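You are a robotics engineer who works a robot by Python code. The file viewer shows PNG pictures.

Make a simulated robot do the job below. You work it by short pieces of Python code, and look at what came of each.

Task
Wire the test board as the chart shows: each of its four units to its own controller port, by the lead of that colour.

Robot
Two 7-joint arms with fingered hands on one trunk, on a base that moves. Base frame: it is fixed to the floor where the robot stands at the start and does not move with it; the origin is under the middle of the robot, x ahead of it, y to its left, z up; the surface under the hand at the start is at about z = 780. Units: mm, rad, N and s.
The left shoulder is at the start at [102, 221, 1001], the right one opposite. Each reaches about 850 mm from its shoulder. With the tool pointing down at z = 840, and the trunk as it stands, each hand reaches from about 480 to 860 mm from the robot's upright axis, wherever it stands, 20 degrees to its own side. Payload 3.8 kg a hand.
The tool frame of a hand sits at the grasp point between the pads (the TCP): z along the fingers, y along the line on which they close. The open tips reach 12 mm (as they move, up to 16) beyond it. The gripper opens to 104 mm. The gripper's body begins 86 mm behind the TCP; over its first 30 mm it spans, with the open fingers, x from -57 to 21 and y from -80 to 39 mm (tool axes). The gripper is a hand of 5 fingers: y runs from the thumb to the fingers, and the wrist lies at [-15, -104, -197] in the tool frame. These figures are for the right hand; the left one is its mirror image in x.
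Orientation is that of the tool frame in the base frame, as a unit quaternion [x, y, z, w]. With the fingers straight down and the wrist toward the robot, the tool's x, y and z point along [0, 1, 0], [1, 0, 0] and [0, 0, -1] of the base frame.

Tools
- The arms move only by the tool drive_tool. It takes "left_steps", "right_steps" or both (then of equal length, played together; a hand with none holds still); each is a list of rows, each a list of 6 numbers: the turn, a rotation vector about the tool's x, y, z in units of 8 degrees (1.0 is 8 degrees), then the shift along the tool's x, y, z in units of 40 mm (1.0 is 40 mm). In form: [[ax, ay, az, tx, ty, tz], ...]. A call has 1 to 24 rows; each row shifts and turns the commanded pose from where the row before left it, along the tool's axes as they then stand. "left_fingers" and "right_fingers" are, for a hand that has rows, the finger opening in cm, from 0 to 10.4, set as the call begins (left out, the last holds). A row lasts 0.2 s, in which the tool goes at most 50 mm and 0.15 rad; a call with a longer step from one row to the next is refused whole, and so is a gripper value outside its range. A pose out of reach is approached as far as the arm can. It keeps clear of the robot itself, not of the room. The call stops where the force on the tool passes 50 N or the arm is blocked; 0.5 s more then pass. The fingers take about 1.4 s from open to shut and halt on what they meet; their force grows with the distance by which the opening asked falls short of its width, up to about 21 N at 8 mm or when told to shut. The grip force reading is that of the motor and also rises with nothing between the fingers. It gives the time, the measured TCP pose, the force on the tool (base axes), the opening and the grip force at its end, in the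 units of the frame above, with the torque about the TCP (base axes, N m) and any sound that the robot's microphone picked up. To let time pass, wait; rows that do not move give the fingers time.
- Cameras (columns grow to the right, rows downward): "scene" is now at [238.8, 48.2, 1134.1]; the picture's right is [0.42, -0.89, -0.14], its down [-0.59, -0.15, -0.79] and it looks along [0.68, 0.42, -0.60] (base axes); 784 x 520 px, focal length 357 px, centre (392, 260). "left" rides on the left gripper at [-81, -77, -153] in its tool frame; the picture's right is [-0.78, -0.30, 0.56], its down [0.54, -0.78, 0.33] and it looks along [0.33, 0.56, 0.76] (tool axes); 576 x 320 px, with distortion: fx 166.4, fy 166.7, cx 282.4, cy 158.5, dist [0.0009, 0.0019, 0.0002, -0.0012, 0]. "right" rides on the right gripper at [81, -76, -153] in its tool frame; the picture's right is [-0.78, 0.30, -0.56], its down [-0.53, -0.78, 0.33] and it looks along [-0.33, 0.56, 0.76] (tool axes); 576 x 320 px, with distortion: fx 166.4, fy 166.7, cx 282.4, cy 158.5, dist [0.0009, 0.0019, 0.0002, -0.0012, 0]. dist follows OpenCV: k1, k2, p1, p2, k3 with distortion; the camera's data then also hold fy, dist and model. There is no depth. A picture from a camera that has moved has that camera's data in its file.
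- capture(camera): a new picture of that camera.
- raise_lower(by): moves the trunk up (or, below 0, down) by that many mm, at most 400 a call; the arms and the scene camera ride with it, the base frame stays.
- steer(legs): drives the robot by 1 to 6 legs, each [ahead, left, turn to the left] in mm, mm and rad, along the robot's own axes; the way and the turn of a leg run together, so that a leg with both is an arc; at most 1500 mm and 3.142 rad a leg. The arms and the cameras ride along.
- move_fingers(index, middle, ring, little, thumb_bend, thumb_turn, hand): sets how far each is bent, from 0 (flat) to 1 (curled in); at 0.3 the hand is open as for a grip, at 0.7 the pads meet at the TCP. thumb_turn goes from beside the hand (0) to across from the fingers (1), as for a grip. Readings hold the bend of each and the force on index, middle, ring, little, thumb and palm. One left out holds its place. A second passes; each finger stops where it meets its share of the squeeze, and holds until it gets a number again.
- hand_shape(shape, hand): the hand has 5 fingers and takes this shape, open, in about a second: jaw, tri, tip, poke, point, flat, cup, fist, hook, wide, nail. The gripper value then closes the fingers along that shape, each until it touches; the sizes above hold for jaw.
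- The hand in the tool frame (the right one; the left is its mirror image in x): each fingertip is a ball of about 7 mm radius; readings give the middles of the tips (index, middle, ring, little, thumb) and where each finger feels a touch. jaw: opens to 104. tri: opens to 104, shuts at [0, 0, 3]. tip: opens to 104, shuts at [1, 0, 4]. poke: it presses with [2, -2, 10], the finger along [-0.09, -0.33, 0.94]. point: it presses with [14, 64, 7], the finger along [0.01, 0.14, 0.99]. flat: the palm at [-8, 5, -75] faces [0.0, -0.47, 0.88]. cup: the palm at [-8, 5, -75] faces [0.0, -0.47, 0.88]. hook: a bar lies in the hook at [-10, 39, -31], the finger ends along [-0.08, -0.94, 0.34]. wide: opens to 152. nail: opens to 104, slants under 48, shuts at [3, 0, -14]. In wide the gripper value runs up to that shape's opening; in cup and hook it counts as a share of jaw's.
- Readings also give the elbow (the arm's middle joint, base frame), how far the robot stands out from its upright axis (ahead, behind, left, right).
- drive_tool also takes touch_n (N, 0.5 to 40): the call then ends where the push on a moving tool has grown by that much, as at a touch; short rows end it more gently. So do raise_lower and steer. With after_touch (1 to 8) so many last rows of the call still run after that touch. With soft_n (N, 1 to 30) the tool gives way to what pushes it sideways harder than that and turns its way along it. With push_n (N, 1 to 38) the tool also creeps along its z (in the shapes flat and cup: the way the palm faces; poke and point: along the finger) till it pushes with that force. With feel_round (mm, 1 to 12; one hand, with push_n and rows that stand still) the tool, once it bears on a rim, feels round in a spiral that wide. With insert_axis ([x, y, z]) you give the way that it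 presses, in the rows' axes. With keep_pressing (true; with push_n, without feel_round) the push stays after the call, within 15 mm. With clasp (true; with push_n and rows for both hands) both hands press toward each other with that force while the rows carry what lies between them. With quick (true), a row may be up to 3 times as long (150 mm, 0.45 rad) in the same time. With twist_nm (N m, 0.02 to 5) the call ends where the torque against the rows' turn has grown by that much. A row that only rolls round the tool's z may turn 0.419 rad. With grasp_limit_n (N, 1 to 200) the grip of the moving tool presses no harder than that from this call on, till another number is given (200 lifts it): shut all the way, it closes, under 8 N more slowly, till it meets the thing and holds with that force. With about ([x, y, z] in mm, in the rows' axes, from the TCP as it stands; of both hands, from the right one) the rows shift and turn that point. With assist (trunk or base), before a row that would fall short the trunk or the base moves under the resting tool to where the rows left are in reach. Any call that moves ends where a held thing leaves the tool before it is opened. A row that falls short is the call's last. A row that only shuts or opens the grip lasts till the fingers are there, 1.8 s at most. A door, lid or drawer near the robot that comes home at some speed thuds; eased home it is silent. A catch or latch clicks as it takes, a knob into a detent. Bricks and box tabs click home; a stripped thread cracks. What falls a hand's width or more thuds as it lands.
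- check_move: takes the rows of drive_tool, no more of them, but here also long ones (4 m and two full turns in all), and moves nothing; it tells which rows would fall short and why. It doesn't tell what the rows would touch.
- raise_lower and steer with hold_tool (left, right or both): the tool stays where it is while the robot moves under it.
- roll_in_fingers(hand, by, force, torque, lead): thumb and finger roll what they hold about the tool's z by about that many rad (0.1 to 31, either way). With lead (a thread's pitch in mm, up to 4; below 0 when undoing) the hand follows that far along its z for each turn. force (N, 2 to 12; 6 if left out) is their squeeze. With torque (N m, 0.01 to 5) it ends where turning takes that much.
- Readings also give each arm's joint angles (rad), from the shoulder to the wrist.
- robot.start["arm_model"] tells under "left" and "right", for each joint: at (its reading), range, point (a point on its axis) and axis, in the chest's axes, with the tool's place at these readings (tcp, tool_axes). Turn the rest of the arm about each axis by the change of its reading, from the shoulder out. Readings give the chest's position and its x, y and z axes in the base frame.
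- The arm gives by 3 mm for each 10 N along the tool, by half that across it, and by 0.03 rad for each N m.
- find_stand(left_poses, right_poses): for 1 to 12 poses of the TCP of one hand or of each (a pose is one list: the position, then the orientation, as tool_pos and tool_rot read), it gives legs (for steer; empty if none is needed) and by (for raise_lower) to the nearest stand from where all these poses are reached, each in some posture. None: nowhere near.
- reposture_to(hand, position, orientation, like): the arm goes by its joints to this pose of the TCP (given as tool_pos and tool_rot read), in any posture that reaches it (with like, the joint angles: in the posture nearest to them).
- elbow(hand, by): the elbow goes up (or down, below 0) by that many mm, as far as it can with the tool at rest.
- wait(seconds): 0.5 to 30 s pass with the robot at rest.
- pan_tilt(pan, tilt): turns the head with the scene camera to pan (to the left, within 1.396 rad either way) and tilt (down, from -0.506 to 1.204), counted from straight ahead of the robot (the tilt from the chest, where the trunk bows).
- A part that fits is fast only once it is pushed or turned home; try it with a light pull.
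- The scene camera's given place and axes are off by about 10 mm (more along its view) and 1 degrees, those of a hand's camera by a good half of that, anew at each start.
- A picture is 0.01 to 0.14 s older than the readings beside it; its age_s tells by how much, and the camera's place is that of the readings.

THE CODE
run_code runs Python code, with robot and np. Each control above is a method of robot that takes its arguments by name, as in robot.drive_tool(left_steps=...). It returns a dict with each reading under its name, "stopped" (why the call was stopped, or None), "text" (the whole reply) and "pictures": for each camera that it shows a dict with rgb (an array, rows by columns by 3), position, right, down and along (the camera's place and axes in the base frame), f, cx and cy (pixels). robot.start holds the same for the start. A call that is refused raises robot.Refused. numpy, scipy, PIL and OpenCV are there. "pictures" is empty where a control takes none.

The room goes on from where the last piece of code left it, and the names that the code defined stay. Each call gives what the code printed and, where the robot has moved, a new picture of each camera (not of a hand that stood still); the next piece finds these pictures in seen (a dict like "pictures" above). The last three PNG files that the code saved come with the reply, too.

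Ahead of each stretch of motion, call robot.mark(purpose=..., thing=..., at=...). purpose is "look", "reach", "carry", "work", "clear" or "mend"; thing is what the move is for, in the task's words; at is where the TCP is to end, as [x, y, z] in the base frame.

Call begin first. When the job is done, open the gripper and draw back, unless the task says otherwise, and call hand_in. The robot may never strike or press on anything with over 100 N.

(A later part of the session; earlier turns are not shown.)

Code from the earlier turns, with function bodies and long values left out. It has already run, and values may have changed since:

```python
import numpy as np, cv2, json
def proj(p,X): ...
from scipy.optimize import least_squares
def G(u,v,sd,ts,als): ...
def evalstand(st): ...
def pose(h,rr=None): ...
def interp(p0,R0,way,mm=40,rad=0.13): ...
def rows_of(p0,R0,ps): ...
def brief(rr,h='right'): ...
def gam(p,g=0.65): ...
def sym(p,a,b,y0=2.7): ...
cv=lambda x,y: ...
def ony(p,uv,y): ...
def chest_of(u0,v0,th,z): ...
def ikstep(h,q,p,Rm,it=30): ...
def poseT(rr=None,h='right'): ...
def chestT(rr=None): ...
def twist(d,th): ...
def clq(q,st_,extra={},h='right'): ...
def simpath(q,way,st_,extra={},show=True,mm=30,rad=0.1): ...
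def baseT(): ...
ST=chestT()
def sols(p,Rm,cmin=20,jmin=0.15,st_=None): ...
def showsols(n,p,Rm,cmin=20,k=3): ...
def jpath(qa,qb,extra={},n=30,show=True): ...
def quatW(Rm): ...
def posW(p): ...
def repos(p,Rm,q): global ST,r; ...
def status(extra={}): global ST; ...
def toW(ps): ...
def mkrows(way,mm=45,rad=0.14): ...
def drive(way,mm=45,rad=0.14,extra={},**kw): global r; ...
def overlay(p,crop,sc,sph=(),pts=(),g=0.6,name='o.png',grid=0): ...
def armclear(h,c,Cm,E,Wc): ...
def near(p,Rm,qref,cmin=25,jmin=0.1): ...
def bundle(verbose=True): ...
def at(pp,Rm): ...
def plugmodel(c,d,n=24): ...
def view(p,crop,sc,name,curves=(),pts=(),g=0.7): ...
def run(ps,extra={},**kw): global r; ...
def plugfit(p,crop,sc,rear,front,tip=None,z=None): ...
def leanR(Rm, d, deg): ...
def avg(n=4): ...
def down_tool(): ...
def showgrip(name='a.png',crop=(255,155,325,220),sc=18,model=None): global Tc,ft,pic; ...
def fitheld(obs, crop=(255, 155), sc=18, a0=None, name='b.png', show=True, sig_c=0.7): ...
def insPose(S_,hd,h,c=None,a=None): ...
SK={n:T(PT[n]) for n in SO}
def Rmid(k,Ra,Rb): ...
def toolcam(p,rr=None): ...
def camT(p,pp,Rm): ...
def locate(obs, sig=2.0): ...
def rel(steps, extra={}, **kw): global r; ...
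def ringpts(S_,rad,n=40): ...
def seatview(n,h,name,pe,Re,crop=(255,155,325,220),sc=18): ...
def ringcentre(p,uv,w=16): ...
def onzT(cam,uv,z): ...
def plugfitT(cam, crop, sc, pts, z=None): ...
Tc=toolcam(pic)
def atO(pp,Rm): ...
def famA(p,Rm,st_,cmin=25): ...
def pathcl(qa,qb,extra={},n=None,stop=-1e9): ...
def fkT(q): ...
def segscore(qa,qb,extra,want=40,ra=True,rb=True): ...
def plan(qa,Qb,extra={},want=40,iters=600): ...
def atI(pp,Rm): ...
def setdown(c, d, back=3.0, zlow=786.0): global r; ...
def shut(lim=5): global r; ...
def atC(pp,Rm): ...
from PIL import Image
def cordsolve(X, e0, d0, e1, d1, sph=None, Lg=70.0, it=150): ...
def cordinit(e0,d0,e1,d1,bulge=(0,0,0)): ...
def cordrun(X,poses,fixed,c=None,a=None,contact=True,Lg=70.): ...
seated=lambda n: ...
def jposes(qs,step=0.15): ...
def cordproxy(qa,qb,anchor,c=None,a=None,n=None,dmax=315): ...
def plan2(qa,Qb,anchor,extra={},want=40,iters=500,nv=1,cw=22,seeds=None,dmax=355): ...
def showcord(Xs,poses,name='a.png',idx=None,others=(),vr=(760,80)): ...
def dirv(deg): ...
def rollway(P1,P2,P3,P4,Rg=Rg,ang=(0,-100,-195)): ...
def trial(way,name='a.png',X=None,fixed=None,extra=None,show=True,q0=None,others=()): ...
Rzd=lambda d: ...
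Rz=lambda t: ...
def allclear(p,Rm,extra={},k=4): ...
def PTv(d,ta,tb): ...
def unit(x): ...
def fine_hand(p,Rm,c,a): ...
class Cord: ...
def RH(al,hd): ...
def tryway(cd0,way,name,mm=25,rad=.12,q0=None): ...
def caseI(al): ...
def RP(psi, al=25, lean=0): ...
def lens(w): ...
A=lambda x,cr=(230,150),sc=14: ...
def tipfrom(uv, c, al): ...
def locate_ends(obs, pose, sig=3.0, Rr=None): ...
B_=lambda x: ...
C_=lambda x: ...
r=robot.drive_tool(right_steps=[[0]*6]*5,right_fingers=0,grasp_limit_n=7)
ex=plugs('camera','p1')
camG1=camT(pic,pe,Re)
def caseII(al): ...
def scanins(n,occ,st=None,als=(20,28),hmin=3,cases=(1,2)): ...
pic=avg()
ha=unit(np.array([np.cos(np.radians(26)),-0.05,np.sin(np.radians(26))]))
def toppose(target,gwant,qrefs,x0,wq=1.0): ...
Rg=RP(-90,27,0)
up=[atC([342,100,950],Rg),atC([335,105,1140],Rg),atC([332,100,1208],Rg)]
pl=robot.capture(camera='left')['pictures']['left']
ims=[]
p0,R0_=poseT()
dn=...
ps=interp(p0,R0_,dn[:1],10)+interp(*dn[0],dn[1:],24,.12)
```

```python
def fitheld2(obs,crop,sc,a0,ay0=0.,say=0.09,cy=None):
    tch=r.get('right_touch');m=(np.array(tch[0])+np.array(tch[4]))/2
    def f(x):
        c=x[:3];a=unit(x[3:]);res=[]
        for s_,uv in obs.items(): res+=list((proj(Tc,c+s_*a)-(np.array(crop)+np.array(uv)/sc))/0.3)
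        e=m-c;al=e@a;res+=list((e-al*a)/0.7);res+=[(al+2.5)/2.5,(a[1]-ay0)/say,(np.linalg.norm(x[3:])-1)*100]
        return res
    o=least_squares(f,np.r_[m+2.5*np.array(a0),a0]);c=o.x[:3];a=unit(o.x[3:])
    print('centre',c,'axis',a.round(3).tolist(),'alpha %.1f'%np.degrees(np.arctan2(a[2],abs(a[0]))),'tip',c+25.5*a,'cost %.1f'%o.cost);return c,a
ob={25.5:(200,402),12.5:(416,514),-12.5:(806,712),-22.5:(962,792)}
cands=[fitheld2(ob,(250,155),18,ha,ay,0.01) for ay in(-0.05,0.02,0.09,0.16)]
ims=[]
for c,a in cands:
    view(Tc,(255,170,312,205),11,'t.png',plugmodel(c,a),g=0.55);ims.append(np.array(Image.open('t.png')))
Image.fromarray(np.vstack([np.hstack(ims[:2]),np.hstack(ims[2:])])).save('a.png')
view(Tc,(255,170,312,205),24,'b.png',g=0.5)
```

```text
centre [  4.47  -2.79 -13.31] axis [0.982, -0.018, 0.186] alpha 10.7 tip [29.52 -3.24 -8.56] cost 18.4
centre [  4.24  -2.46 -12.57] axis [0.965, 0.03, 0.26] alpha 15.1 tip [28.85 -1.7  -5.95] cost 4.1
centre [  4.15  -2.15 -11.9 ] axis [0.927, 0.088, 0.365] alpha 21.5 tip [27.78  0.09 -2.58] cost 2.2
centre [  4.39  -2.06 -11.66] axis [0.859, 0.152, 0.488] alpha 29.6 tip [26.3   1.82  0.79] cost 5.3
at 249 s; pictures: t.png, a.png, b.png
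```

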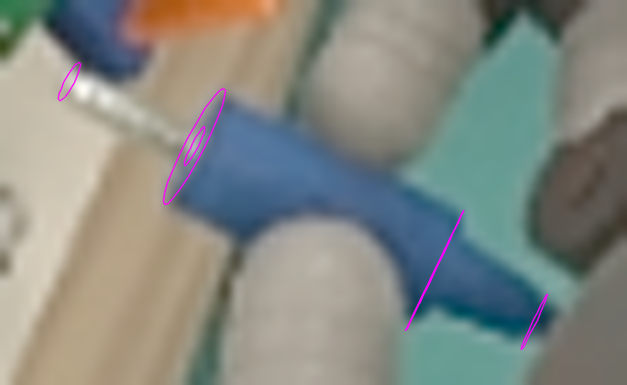

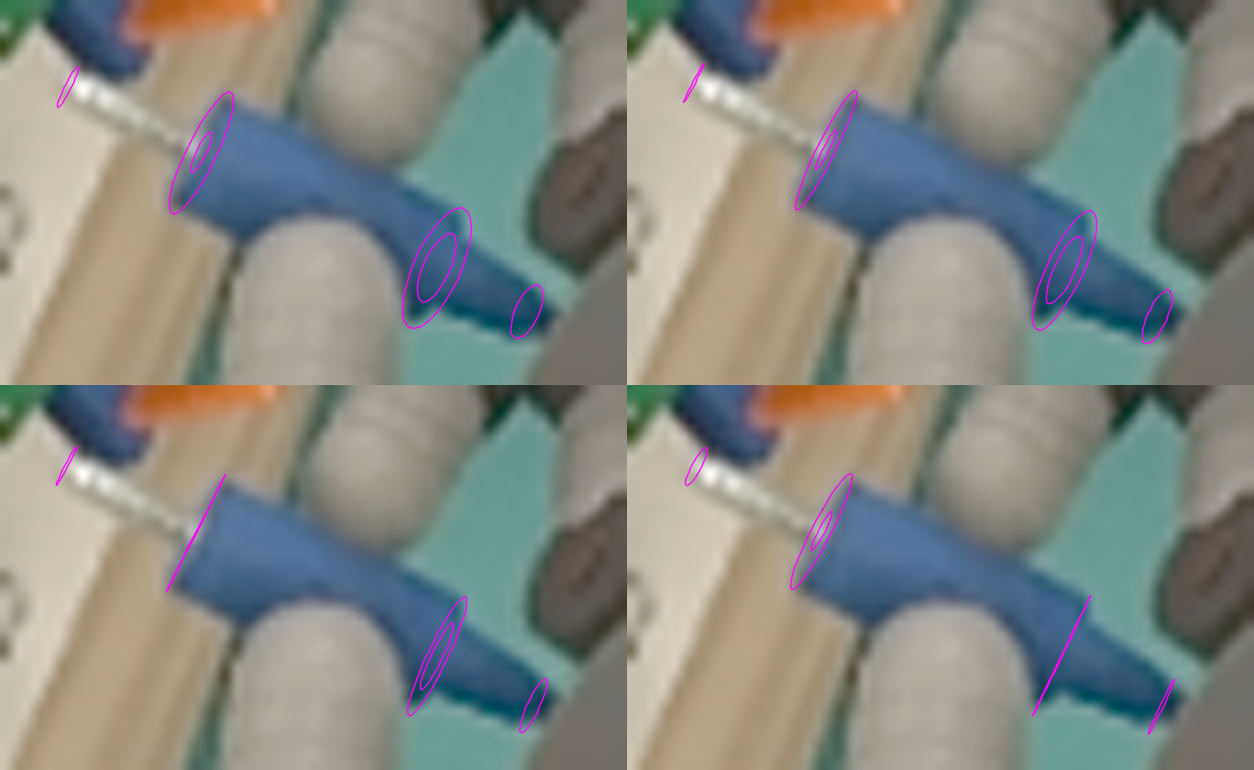

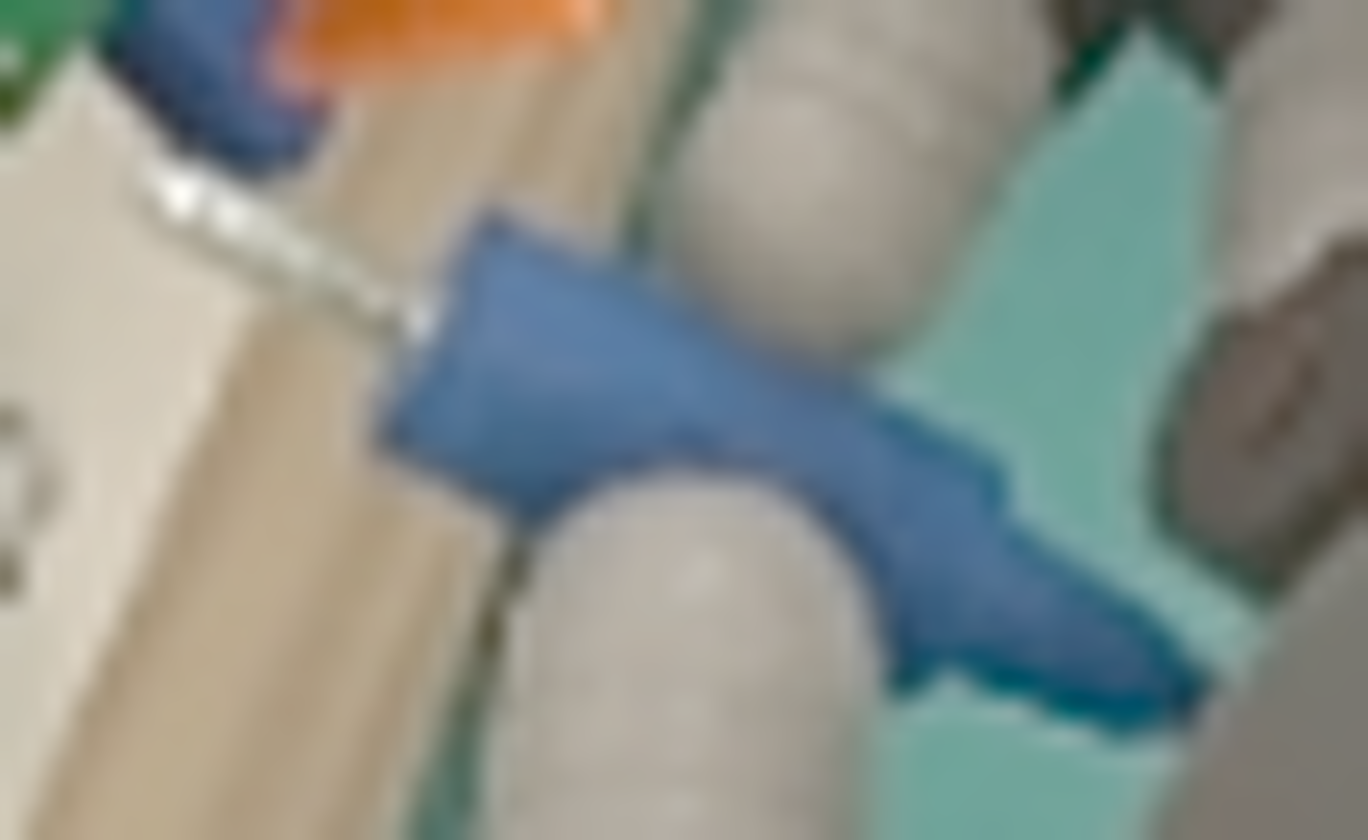

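```python
hc,ha=cands[2][0],unit(np.array([0.92,0.06,0.385]))
p0,R0_=poseT();cam=camT(pic,p0,R0_)
view(cam,(160,130,300,320),6,'a.png',pts=[SK[n] for n in SK],g=0.6)
```

```text
at 249 s; pictures: a.png
```

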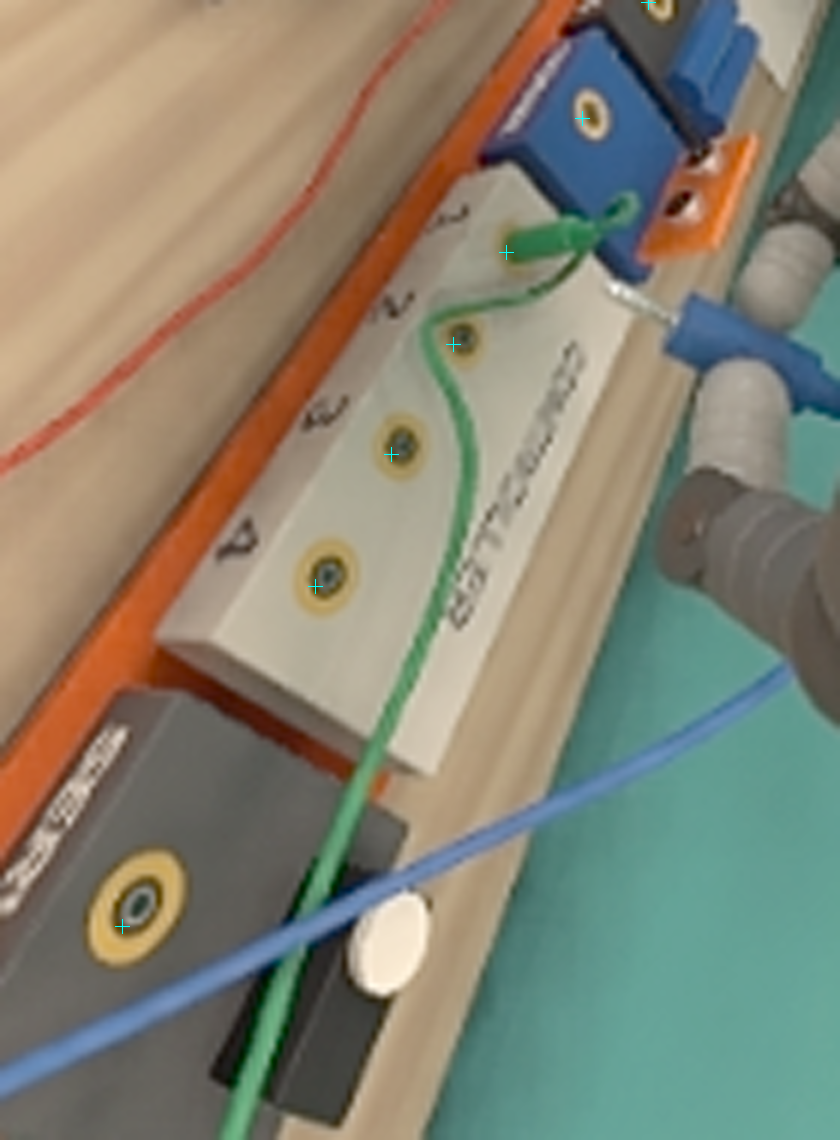

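```python
D_=lambda x:A(x,(160,130),6)
pe,Re=locate(dict(servo=D_((140,906)),p4=D_((327,577)),p3=D_((402,446)),p2=D_((463,339)),sonar=D_((591,114))),sig=3);camG2=camT(pic,pe,Re)
def ray(cam,uv):
    a=onzT(cam,np.array(uv,float),820.);return unit(a-cam['position'])
c2=[D_(x) for x in((583,255),(550,287),(500,303),(450,313),(428,330),(440,365),(462,420),(466,490),(450,580),(410,680),(360,790),(310,910),(265,1030),(235,1135))]
c1=np.array([A(x,(140,140),11) for x in((1000,515),(880,520),(780,510),(700,465),(640,375),(600,280),(590,220),(560,280),(480,345),(380,395),(200,455),(0,508))]+[A(x,(0,100),5) for x in((500,463),(300,505),(150,538),(0,570))])
tt=np.linspace(0,len(c1)-1,400);c1d=np.c_[np.interp(tt,range(len(c1)),c1[:,0]),np.interp(tt,range(len(c1)),c1[:,1])]
GC=[]
for uv in c2:
    d=ray(camG2,uv);zs=np.arange(821,905,.5);P=camG2['position']+np.outer((zs-camG2['position'][2])/d[2],d);pr=proj(camG1,P).T
    e=np.linalg.norm(pr[:,None]-c1d,axis=2).min(1);loc=[i for i in range(len(e)) if e[i]<1.2 and e[i]==e[max(0,i-6):i+7].min()]
    print([(P[i].round(0).tolist(),round(e[i],1)) for i in loc])
```

```text
shift [-1.52 -3.21 -0.25 -2.92  0.35  0.99] res [-0.02  0.19  0.13 -0.17  0.   -0.03  0.03 -0.12 -0.24  0.12]
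Traceback (most recent call last):
  File "code159", line 10, in <module>
    d=ray(camG2,uv);zs=np.arange(821,905,.5);P=camG2['position']+np.outer((zs-camG2['position'][2])/d[2],d);pr=proj(camG1,P).T
  File "code159", line 4, in ray
    a=onzT(cam,np.array(uv,float),820.);return unit(a-cam['position'])
  File "code66", line 1, in onzT
    def onzT(cam,uv,z): o,d=ray(cam,*uv);return o+d*(z-o[2])/d[2]
                            ~~~^^^^^^^^^
TypeError: ray() takes 2 positional arguments but 3 were given
at 249 s; pictures: none, as the robot has not moved
```

```python
import linecache,ast
SRC={k:''.join(v[2]) for k,v in linecache.cache.items() if k.startswith('code') and len(v)>2}
last=None
for k in sorted(SRC,key=lambda s:int(s[4:])):
    if int(k[4:])>=159: continue
    try: tr=ast.parse(SRC[k])
    except Exception: continue
    for nd in tr.body:
        if isinstance(nd,ast.FunctionDef) and nd.name=='ray': last=ast.get_source_segment(SRC[k],nd)
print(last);exec(last)
for uv in c2:
    d=ray(camG2,*uv)[1];zs=np.arange(821,905,.5);P=camG2['position']+np.outer((zs-camG2['position'][2])/d[2],d);pr=proj(camG1,P).T
    e=np.linalg.norm(pr[:,None]-c1d,axis=2).min(1);loc=[i for i in range(len(e)) if e[i]<1.2 and e[i]==e[max(0,i-6):i+7].min()]
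    print([(P[i].round(0).tolist(),round(e[i],1)) for i in loc])
```

```text
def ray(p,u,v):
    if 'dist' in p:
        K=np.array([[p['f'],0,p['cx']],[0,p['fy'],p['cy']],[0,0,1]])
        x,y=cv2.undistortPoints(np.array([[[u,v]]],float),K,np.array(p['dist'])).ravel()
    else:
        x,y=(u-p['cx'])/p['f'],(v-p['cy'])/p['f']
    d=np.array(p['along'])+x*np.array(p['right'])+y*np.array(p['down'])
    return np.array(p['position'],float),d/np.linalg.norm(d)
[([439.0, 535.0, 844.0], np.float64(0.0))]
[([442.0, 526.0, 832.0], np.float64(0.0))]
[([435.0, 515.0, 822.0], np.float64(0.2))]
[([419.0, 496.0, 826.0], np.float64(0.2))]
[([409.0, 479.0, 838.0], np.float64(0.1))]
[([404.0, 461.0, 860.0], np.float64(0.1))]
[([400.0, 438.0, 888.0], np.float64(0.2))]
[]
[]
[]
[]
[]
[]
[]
at 249 s; pictures: none, as the robot has not moved
```

```python
p0,R0_=poseT();q=np.array(r['right_joint angles']);hd=-146
way=[atC([418,480,935],RP(-160,-50,8)),insPose(SK['p2']+[2,-3,0],hd,60),insPose(SK['p2'],hd,32)]
simpath(q,way+[insPose(SK['p2'],hd,-13)],ST,ex);print(allclear(*insPose(SK['p2'],hd,-13),ex))
ps=interp(p0,R0_,way[:2],18,.11)+interp(*way[1],way[2:],8);print(len(ps))
run(ps,extra=ex,touch_n=3)
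showgrip('a.png',(250,155,320,220))
p0,R0_=poseT();cam=camT(pic,p0,R0_)
view(cam,(90,130,290,320),6,'b.png',pts=[SK[n] for n in SK],g=0.6)
```

```text
-> [428.14 486.62 930.88] q [-0.01, 2.18, -1.66, 2.0, 1.61, 1.27, -0.78] elbow [ 262.81  394.46 1366.04] arm 82 (end 82) hand 49 ('chart', 17) err 0.0
   -> [441.94 503.45 905.2 ] q [0.01, 2.0, -1.65, 1.82, 1.54, 1.35, -1.19] elbow [ 283.11  383.72 1316.29] arm 85 (end 100) hand 26 ('pl_p1', 0) err 0.0
   -> [439.94 506.45 877.2 ] q [0.02, 1.91, -1.65, 1.77, 1.56, 1.34, -1.22] elbow [ 289.73  380.41 1291.35] arm 96 (end 96) hand 14 ('pl_p1', 0) err 0.0
   -> [439.94 506.45 832.2 ] q [0.03, 1.76, -1.65, 1.64, 1.57, 1.33, -1.25] elbow [ 296.1   376.66 1248.2 ] arm 75 (end 75) hand 6 ('board', 0) err 0.0
[(6.4, 'board', 0), (14.3, 'pl_p1', 0), (16.8, 'table', 17), (34.6, 'plate', 0)]
14
stop: None t 254.6 tcpT [441.65 505.32 875.8 ] z-axis [0.77, 0.51, -0.39] F [-0.65  0.33  0.4 ] w 6.1 grip 5.9 [4.2, 0.0, 0.0, 0.1, 4.0, 0.1]
   q [0.021, 1.904, -1.649, 1.763, 1.564, 1.339, -1.223] elbow [ 291.63  380.63 1292.  ] armcl 95 hand 14 ('pl_p1', 0) chest [-212.68  458.99 1224.7 ]
   ['stops so far: 1']
   pinch [429.96 496.36 879.54] err [ 1.71 -1.14 -1.4 ] rot 0.005
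tips [  4.1   7.6 -14.2] [  4.  -13.6 -15.3] dist 21.2 {'right_touch': [[3.7, 3.1, -11.6], None, None, None, [2.8, -7.9, -13.7]]}
at 255 s; pictures: scene, right, a.png, b.png
```

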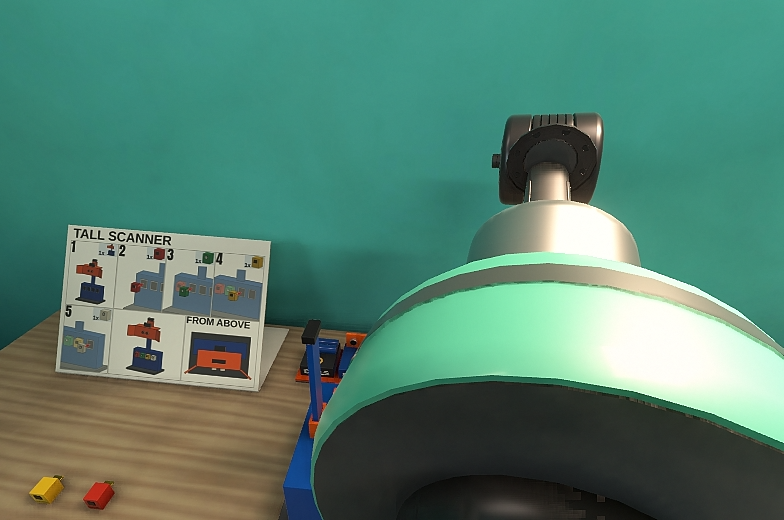

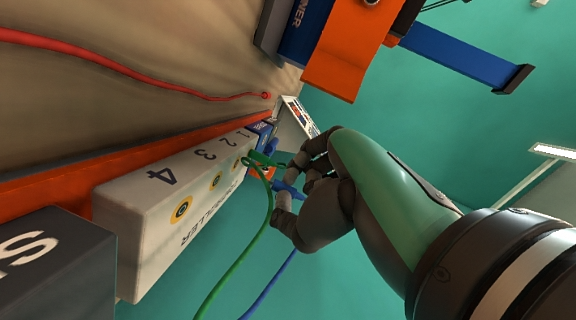

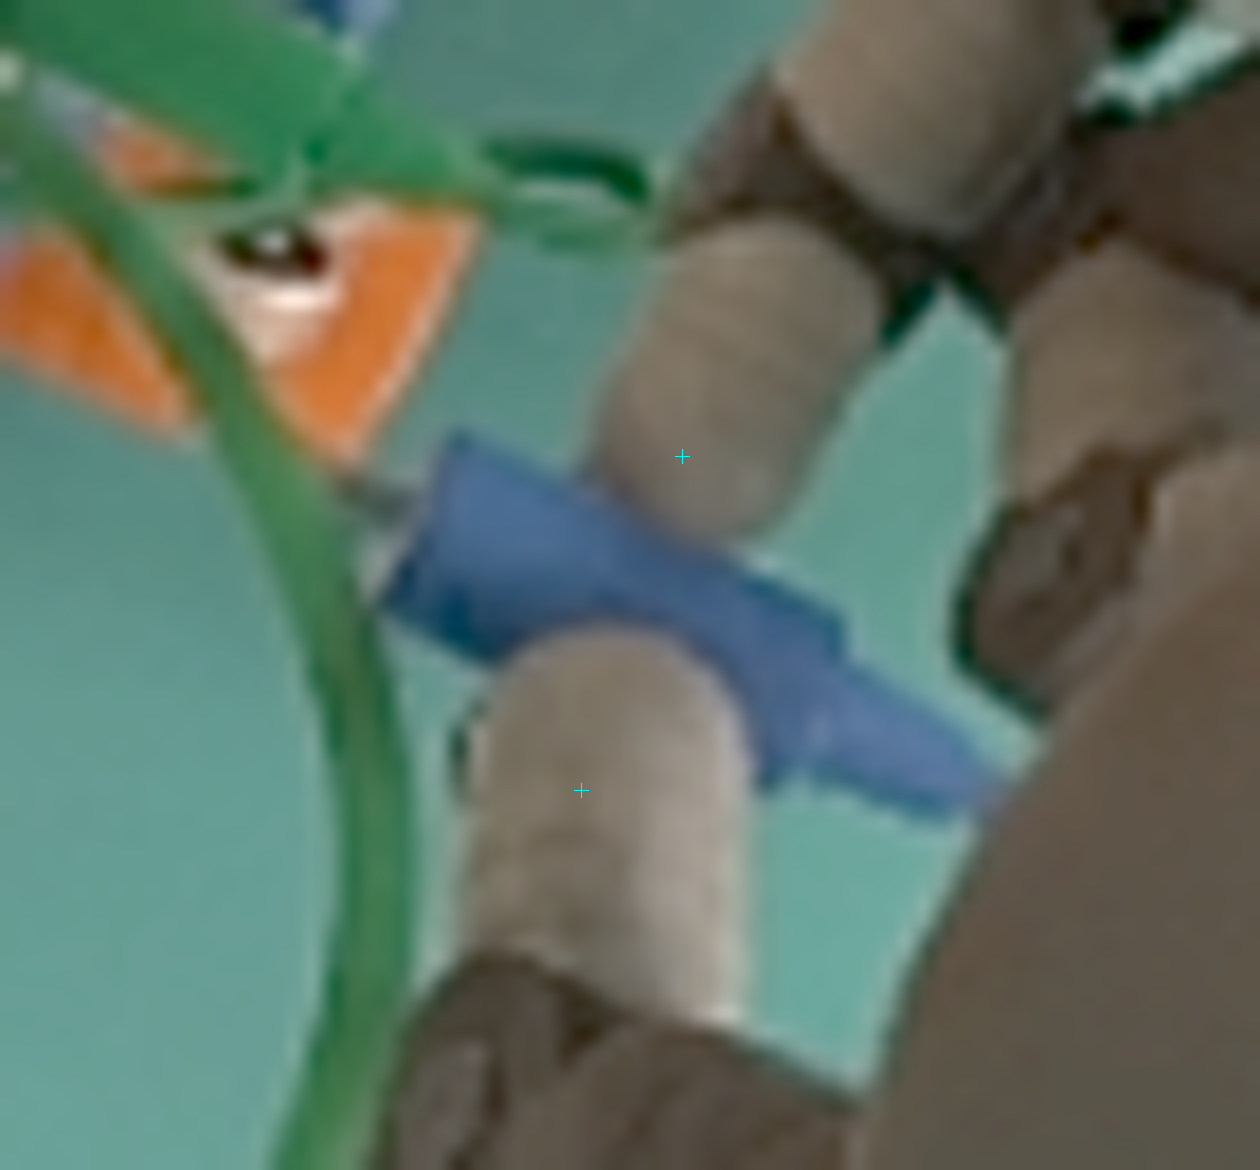

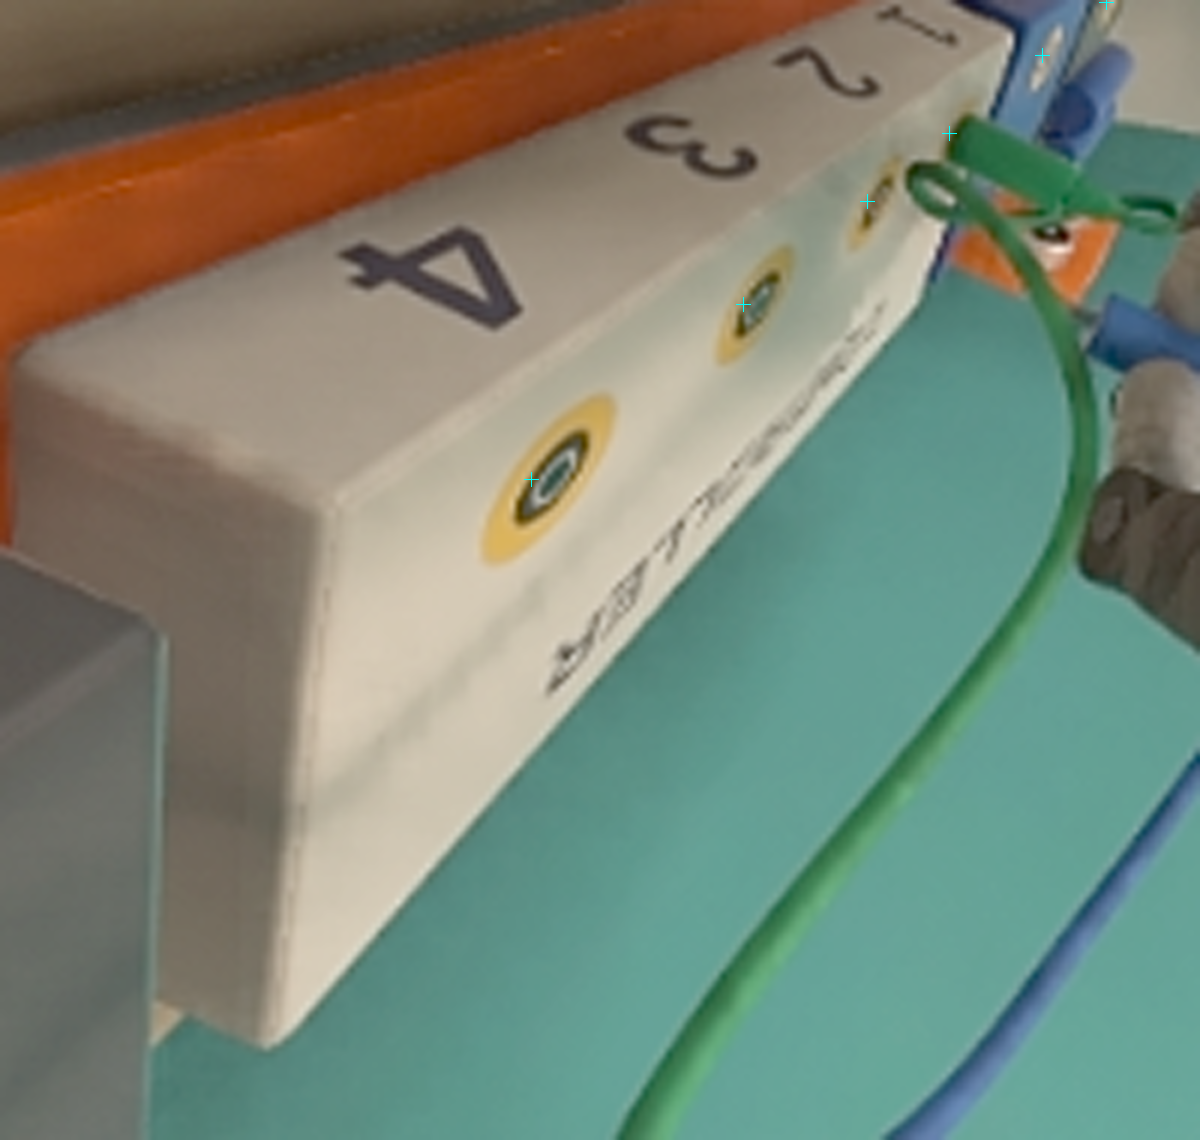

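```python
E_=lambda x:A(x,(90,130),6)
pe,Re=locate(dict(p4=E_((552,476)),p3=E_((757,302)),p2=E_((878,203)),sonar=E_((1048,58))),sig=3)
pe2,Re2=locate_ends([('p4',E_((609,393))),('p4',E_((490,566))),('p3',E_((789,244))),('p3',E_((721,366))),('p2',E_((901,155))),('p2',E_((852,252))),('sonar',E_((1060,25))),('sonar',E_((1033,92)))],poseT())
for c,a in cands:
    t=c+25.5*a;print((pe+Re@t-SK['p2']).round(1),(pe2+Re2@t-SK['p2']).round(1),(Re@a).round(2))
```

```text
shift [-0.12 -1.28 -1.37 -1.51 -0.03  2.05] res [ 0.05 -0.02  0.    0.24 -0.13 -0.17  0.04 -0.15]
shift [-0.63 -1.96 -1.19  0.44  1.97  1.68  9.22] res [ 0.5  0.3 -0.5 -0.3  0.4  0.1 -0.2  0.1 -0.1  0.  -0.2 -0.1  0.1  0.3 -0.1 -0.6]
[-2.4 -8.5 30.7] [-3.  -9.1 30.9] [-0.12 -0.19 -0.97]
[-1.1 -5.7 30.2] [-1.7 -6.4 30.4] [-0.09 -0.11 -0.99]
[ 0.7 -2.3 29.8] [ 0.2 -2.9 30. ] [-0.03  0.01 -1.  ]
[ 2.7  1.3 29.7] [ 2.2  0.7 29.9] [ 0.04  0.14 -0.99]
at 255 s; pictures: none, as the robot has not moved
```

```python
pic=avg(12);Tc=toolcam(pic)
def enh(crop,sc,ch=2,lo=5,hi=97):
    im=cv2.resize(pic['rgb'][crop[1]:crop[3],crop[0]:crop[2]].astype(np.float32),None,fx=sc,fy=sc,interpolation=cv2.INTER_CUBIC)
    return im
crop=(284,182,310,206);sc=26
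im=enh(crop,sc);g=im[...,0]*.3+im[...,1]*.59+im[...,2]*.11
m=im[...,2]>im[...,1]*1.15;lo,hi=np.percentile(g[m],[2,99]);G8=np.clip((g-lo)/(hi-lo),0,1)*255
base=np.repeat(G8[...,None],3,2).astype(np.uint8);outs=[base.copy()]
for c,a in cands[1:]:
    b=base.copy()
    for cu in plugmodel(c,a): cv2.polylines(b,[((proj(Tc,np.array(cu)).T-crop[:2])*sc).round().astype(np.int32)],False,(255,0,255),1,cv2.LINE_AA)
    outs.append(b)
Image.fromarray(np.vstack([np.hstack(outs[:2]),np.hstack(outs[2:])])).save('a.png')
```

```text
at 255 s; pictures: a.png
```

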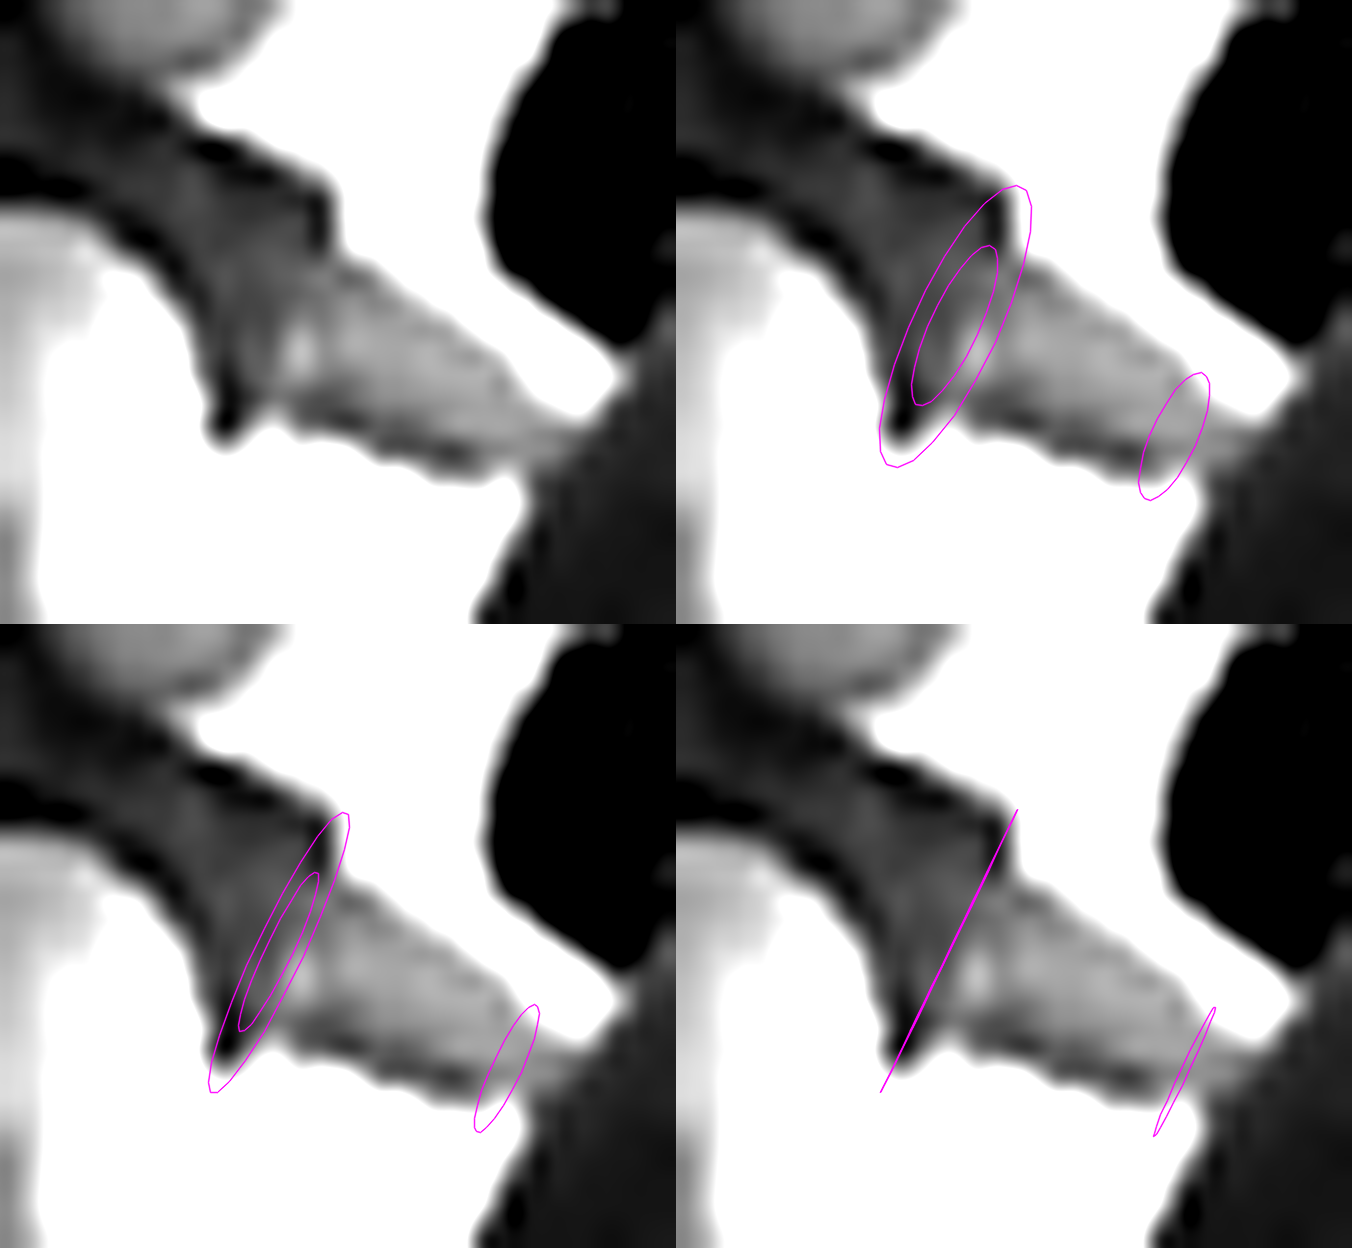

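```python
hc=(cands[1][0]+cands[2][0])/2;ha=unit(cands[1][1]+cands[2][1])
robot.mark(purpose='work',thing='blue plug into port 2',at=posW(poseT()[0]+[0,4,-43]))
rel([(.3,2.2,-7),(.3,2.2,-7),(0,0,-5),(0,0,-4)],extra=ex,touch_n=2.5)
showgrip('a.png',(230,150,320,225),sc=14)
p0,R0_=poseT();cam=camT(pic,p0,R0_)
view(cam,(150,140,290,290),7,'b.png',pts=[SK[n] for n in SK],g=0.6)
```

```text
stop: None t 256.1 tcpT [440.94 509.53 852.7 ] z-axis [0.77, 0.51, -0.39] F [ 0.05  0.8  -0.4 ] w 6.1 grip 5.8 [4.8, 0.0, 0.1, 0.0, 4.6, 0.0]
   q [0.028, 1.831, -1.639, 1.705, 1.573, 1.323, -1.241] elbow [ 296.49  377.85 1272.  ] armcl 92 hand 13 ('pl_p1', 0) chest [-212.58  458.97 1224.7 ]
   ['stops so far: 1']
   moved [ -0.71   4.21 -23.1 ] tip z 827.8 touch [[1.6, 3.0, -11.3], None, None, None, [2.3, -6.6, -12.1]]
tips [  4.1   7.6 -14.2] [  3.5 -12.4 -15.1] dist 20.0 {'right_touch': [[1.6, 3.0, -11.3], None, None, None, [2.3, -6.6, -12.1]]}
at 256 s; pictures: scene, right, a.png, b.png
```

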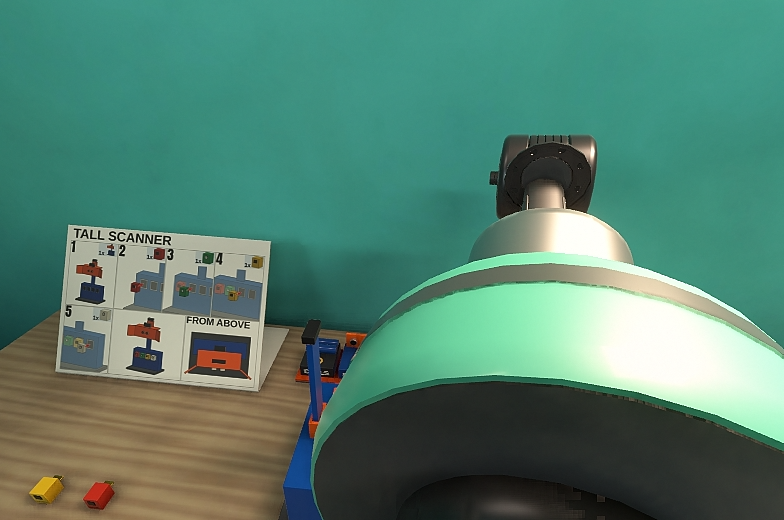

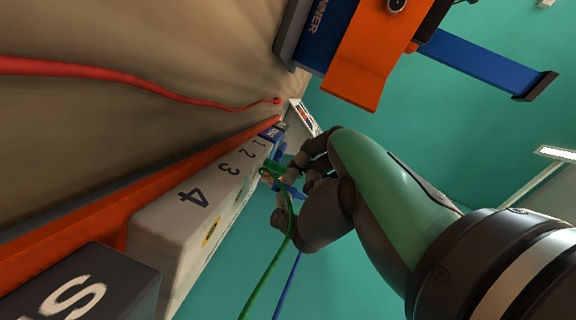

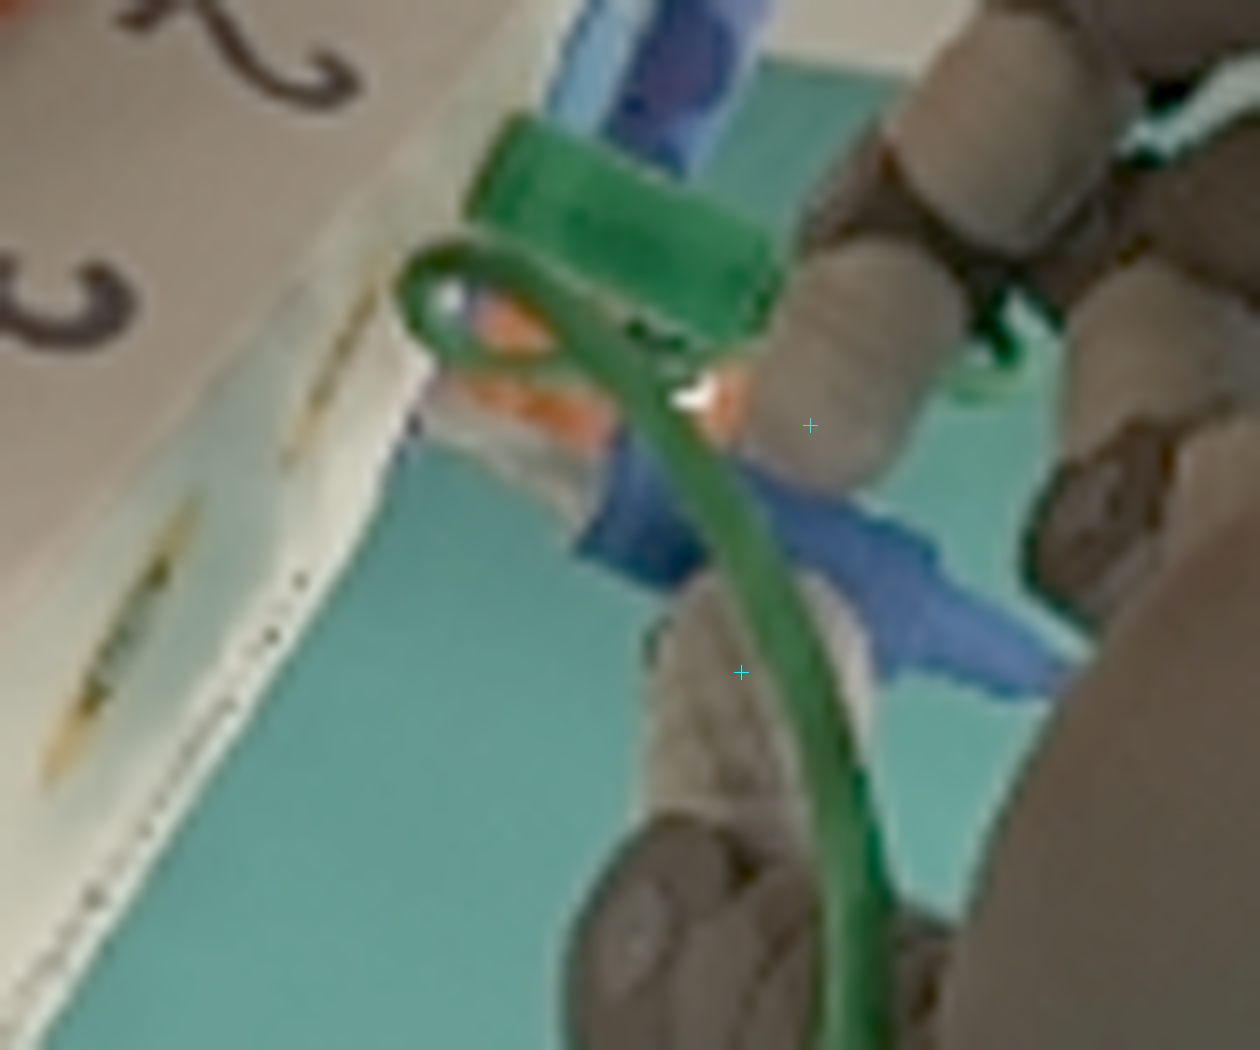

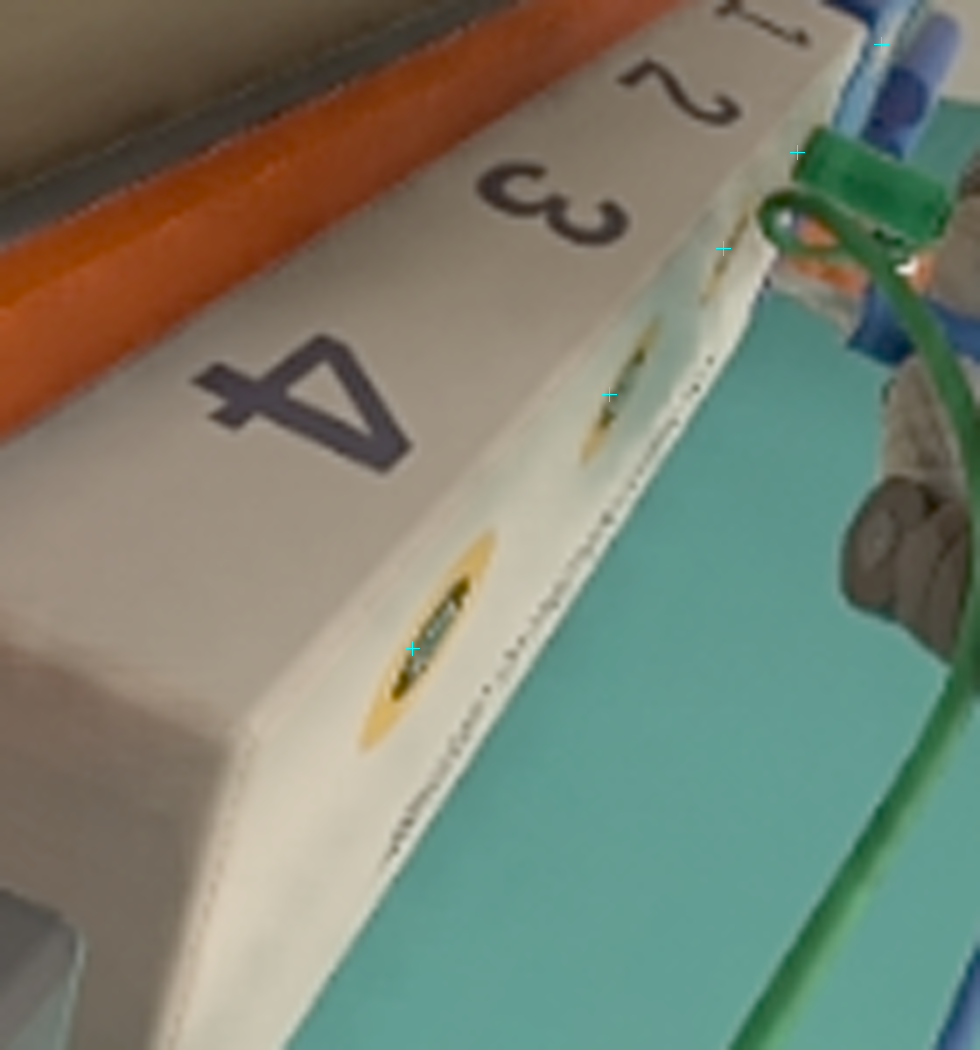

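```python
F_=lambda x:A(x,(150,140),7)
pe,Re=locate_ends([('p4',F_((494,529))),('p4',F_((362,752))),('p3',A((199,494))),('p3',A((44,786))),('p2',A((387,250))),('p2',A((283,470)))],poseT(),Rr=9.2)
for al in (15,18,22):
    t=tipfrom(A((424,402)),hc,al);print(al,t,pe+Re@t-SK['p2'])
```

```text
shift [-0.93 -2.38 -0.57  0.32  0.15  1.97  9.19] res [-0.1  0.2  0.2 -0.3 -0.2  0.  -0.3  0.5  0.6 -0.7 -0.1  0.1]
15 [29.29 -2.91 -5.19] [-1.47 -3.28  7.28]
18 [28.93 -2.42 -4.13] [-0.84 -2.24  7.18]
22 [28.43 -1.76 -2.73] [-0.   -0.85  7.05]
at 256 s; pictures: none, as the robot has not moved
```

```python
rel([(.4,1.6,-2),(0,0,-2)]+[(0,0,-1)]*10,extra=ex,touch_n=2.5)
showgrip('a.png',(245,160,315,210),sc=18)
```

```text
stop: stopped in row 10 (right hand): the force on the tool changed by as much as was asked; the commanded pose now lies on the row's line, as far along as the tool got t 258.8 tcpT [441.92 512.5  844.8 ] z-axis [0.77, 0.51, -0.39] F [0.12 0.08 1.6 ] w 4.7 grip 10.0 [9.7, 0.0, 0.0, 0.0, 9.2, 0.0]
   q [0.03, 1.806, -1.634, 1.684, 1.576, 1.312, -1.244] elbow [ 294.67  380.04 1263.  ] armcl 87 hand 12 ('pl_p1', 0) chest [-213.17  459.09 1224.7 ]
   ['stops so far: 1', "stopped in row 10 (right hand): the force on the tool changed by as much as was asked; the commanded pose now lies on the row's line, as far along as the tool got"]
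   moved [ 0.98  2.97 -7.9 ] tip z 819.9 touch [[4.2, 3.9, -9.8], None, None, None, [3.4, -6.7, -11.6]]
tips [  4.5   8.3 -13.3] [  1.7 -12.  -15.3] dist 20.6 {'right_touch': [[4.2, 3.9, -9.8], None, None, None, [3.4, -6.7, -11.6]]}
at 259 s; pictures: scene, right, a.png
```

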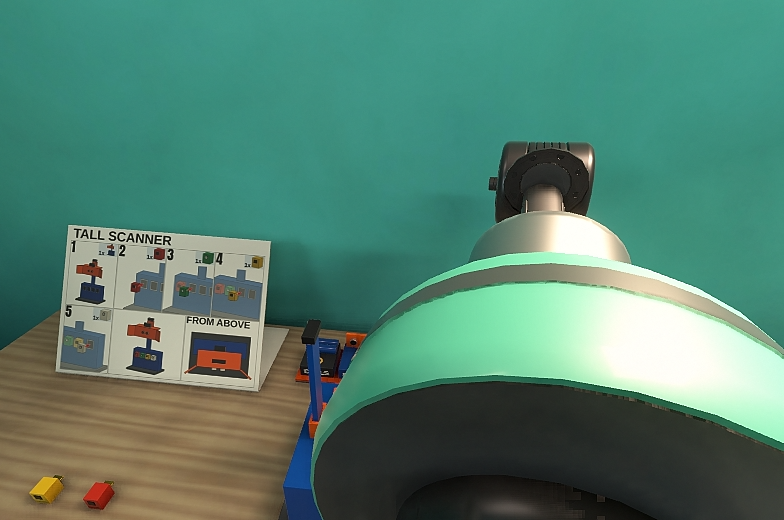

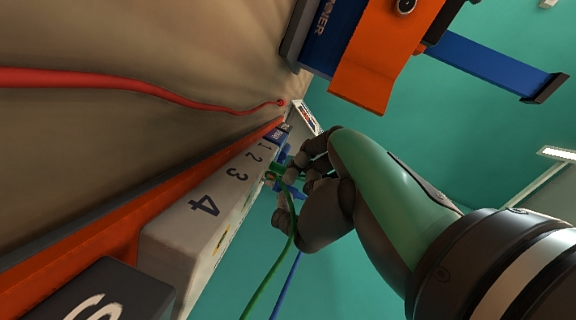

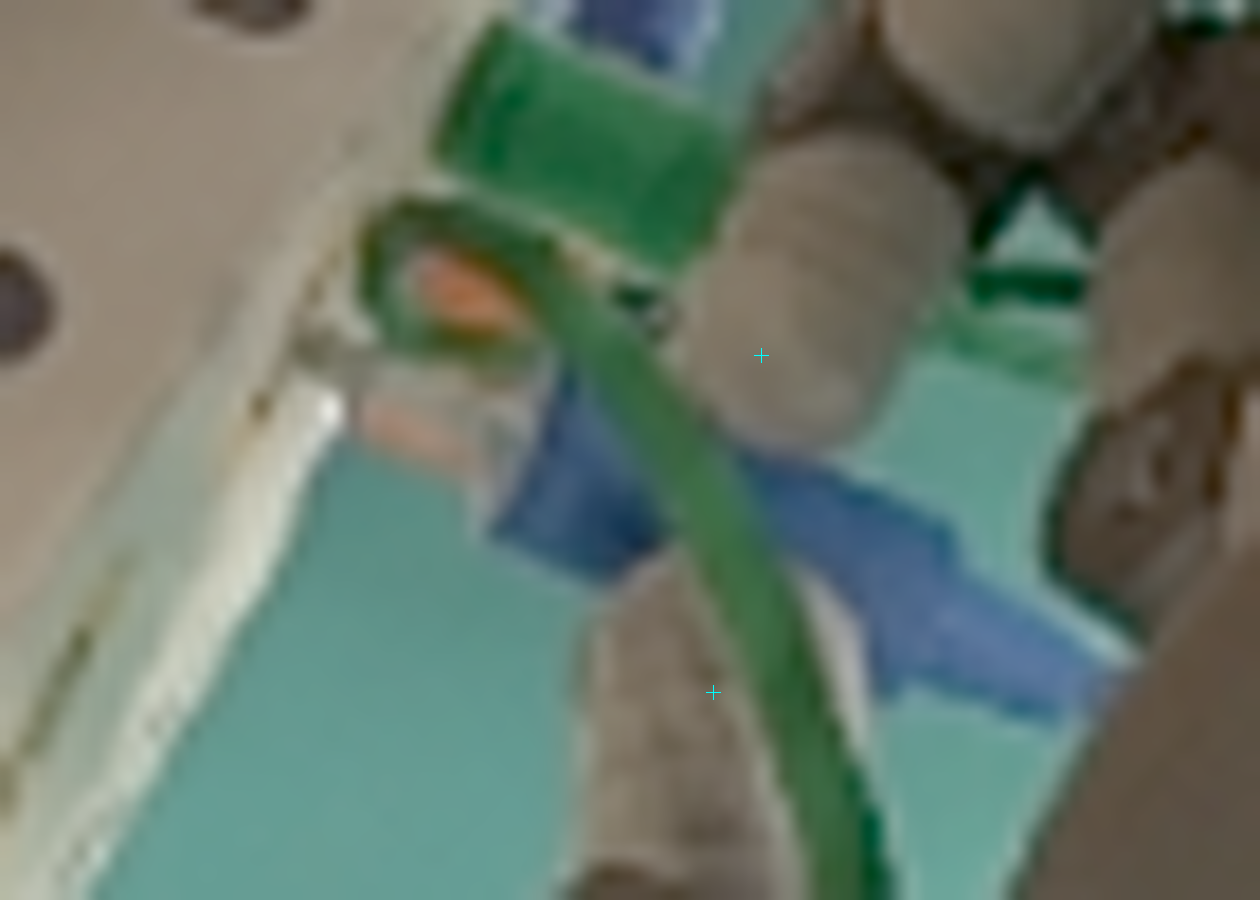

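```python
los=unit((SK['p2']-camT(pic,*poseT())['position'])*[1,1,0]);print(los)
rel([tuple(-0.5*los)]*6+[(0,0,0)]*2,extra=ex,push_n=1.5,insert_axis=down_tool())
print(r.get('right_mean force'))
showgrip('a.png',(245,160,315,210),sc=18)
```

```text
[ 0.52  0.85 -0.  ]
stop: None t 260.5 tcpT [440.  508.9 843. ] z-axis [0.77, 0.51, -0.39] F [-0.38  1.19  0.6 ] w 3.5 grip 6.0 [6.2, 0.0, 0.0, 0.1, 6.1, 0.0]
   q [0.028, 1.801, -1.639, 1.682, 1.578, 1.323, -1.248] elbow [ 294.09  378.62 1258.6 ] armcl 86 hand 14 ('pl_p1', 0) chest [-212.97  459.05 1224.7 ]
   ['stops so far: 1']
   moved [-1.92 -3.6  -1.8 ] tip z 818.1 touch [[3.3, 3.4, -9.4], None, None, None, [1.5, -7.3, -11.0]]
[-0.02, -0.05, 1.01]
tips [  3.3   7.7 -12.8] [  1.6 -13.4 -15.2] dist 21.3 {'right_touch': [[3.3, 3.4, -9.4], None, None, None, [1.5, -7.3, -11.0]]}
at 261 s; pictures: scene, right, a.png
```

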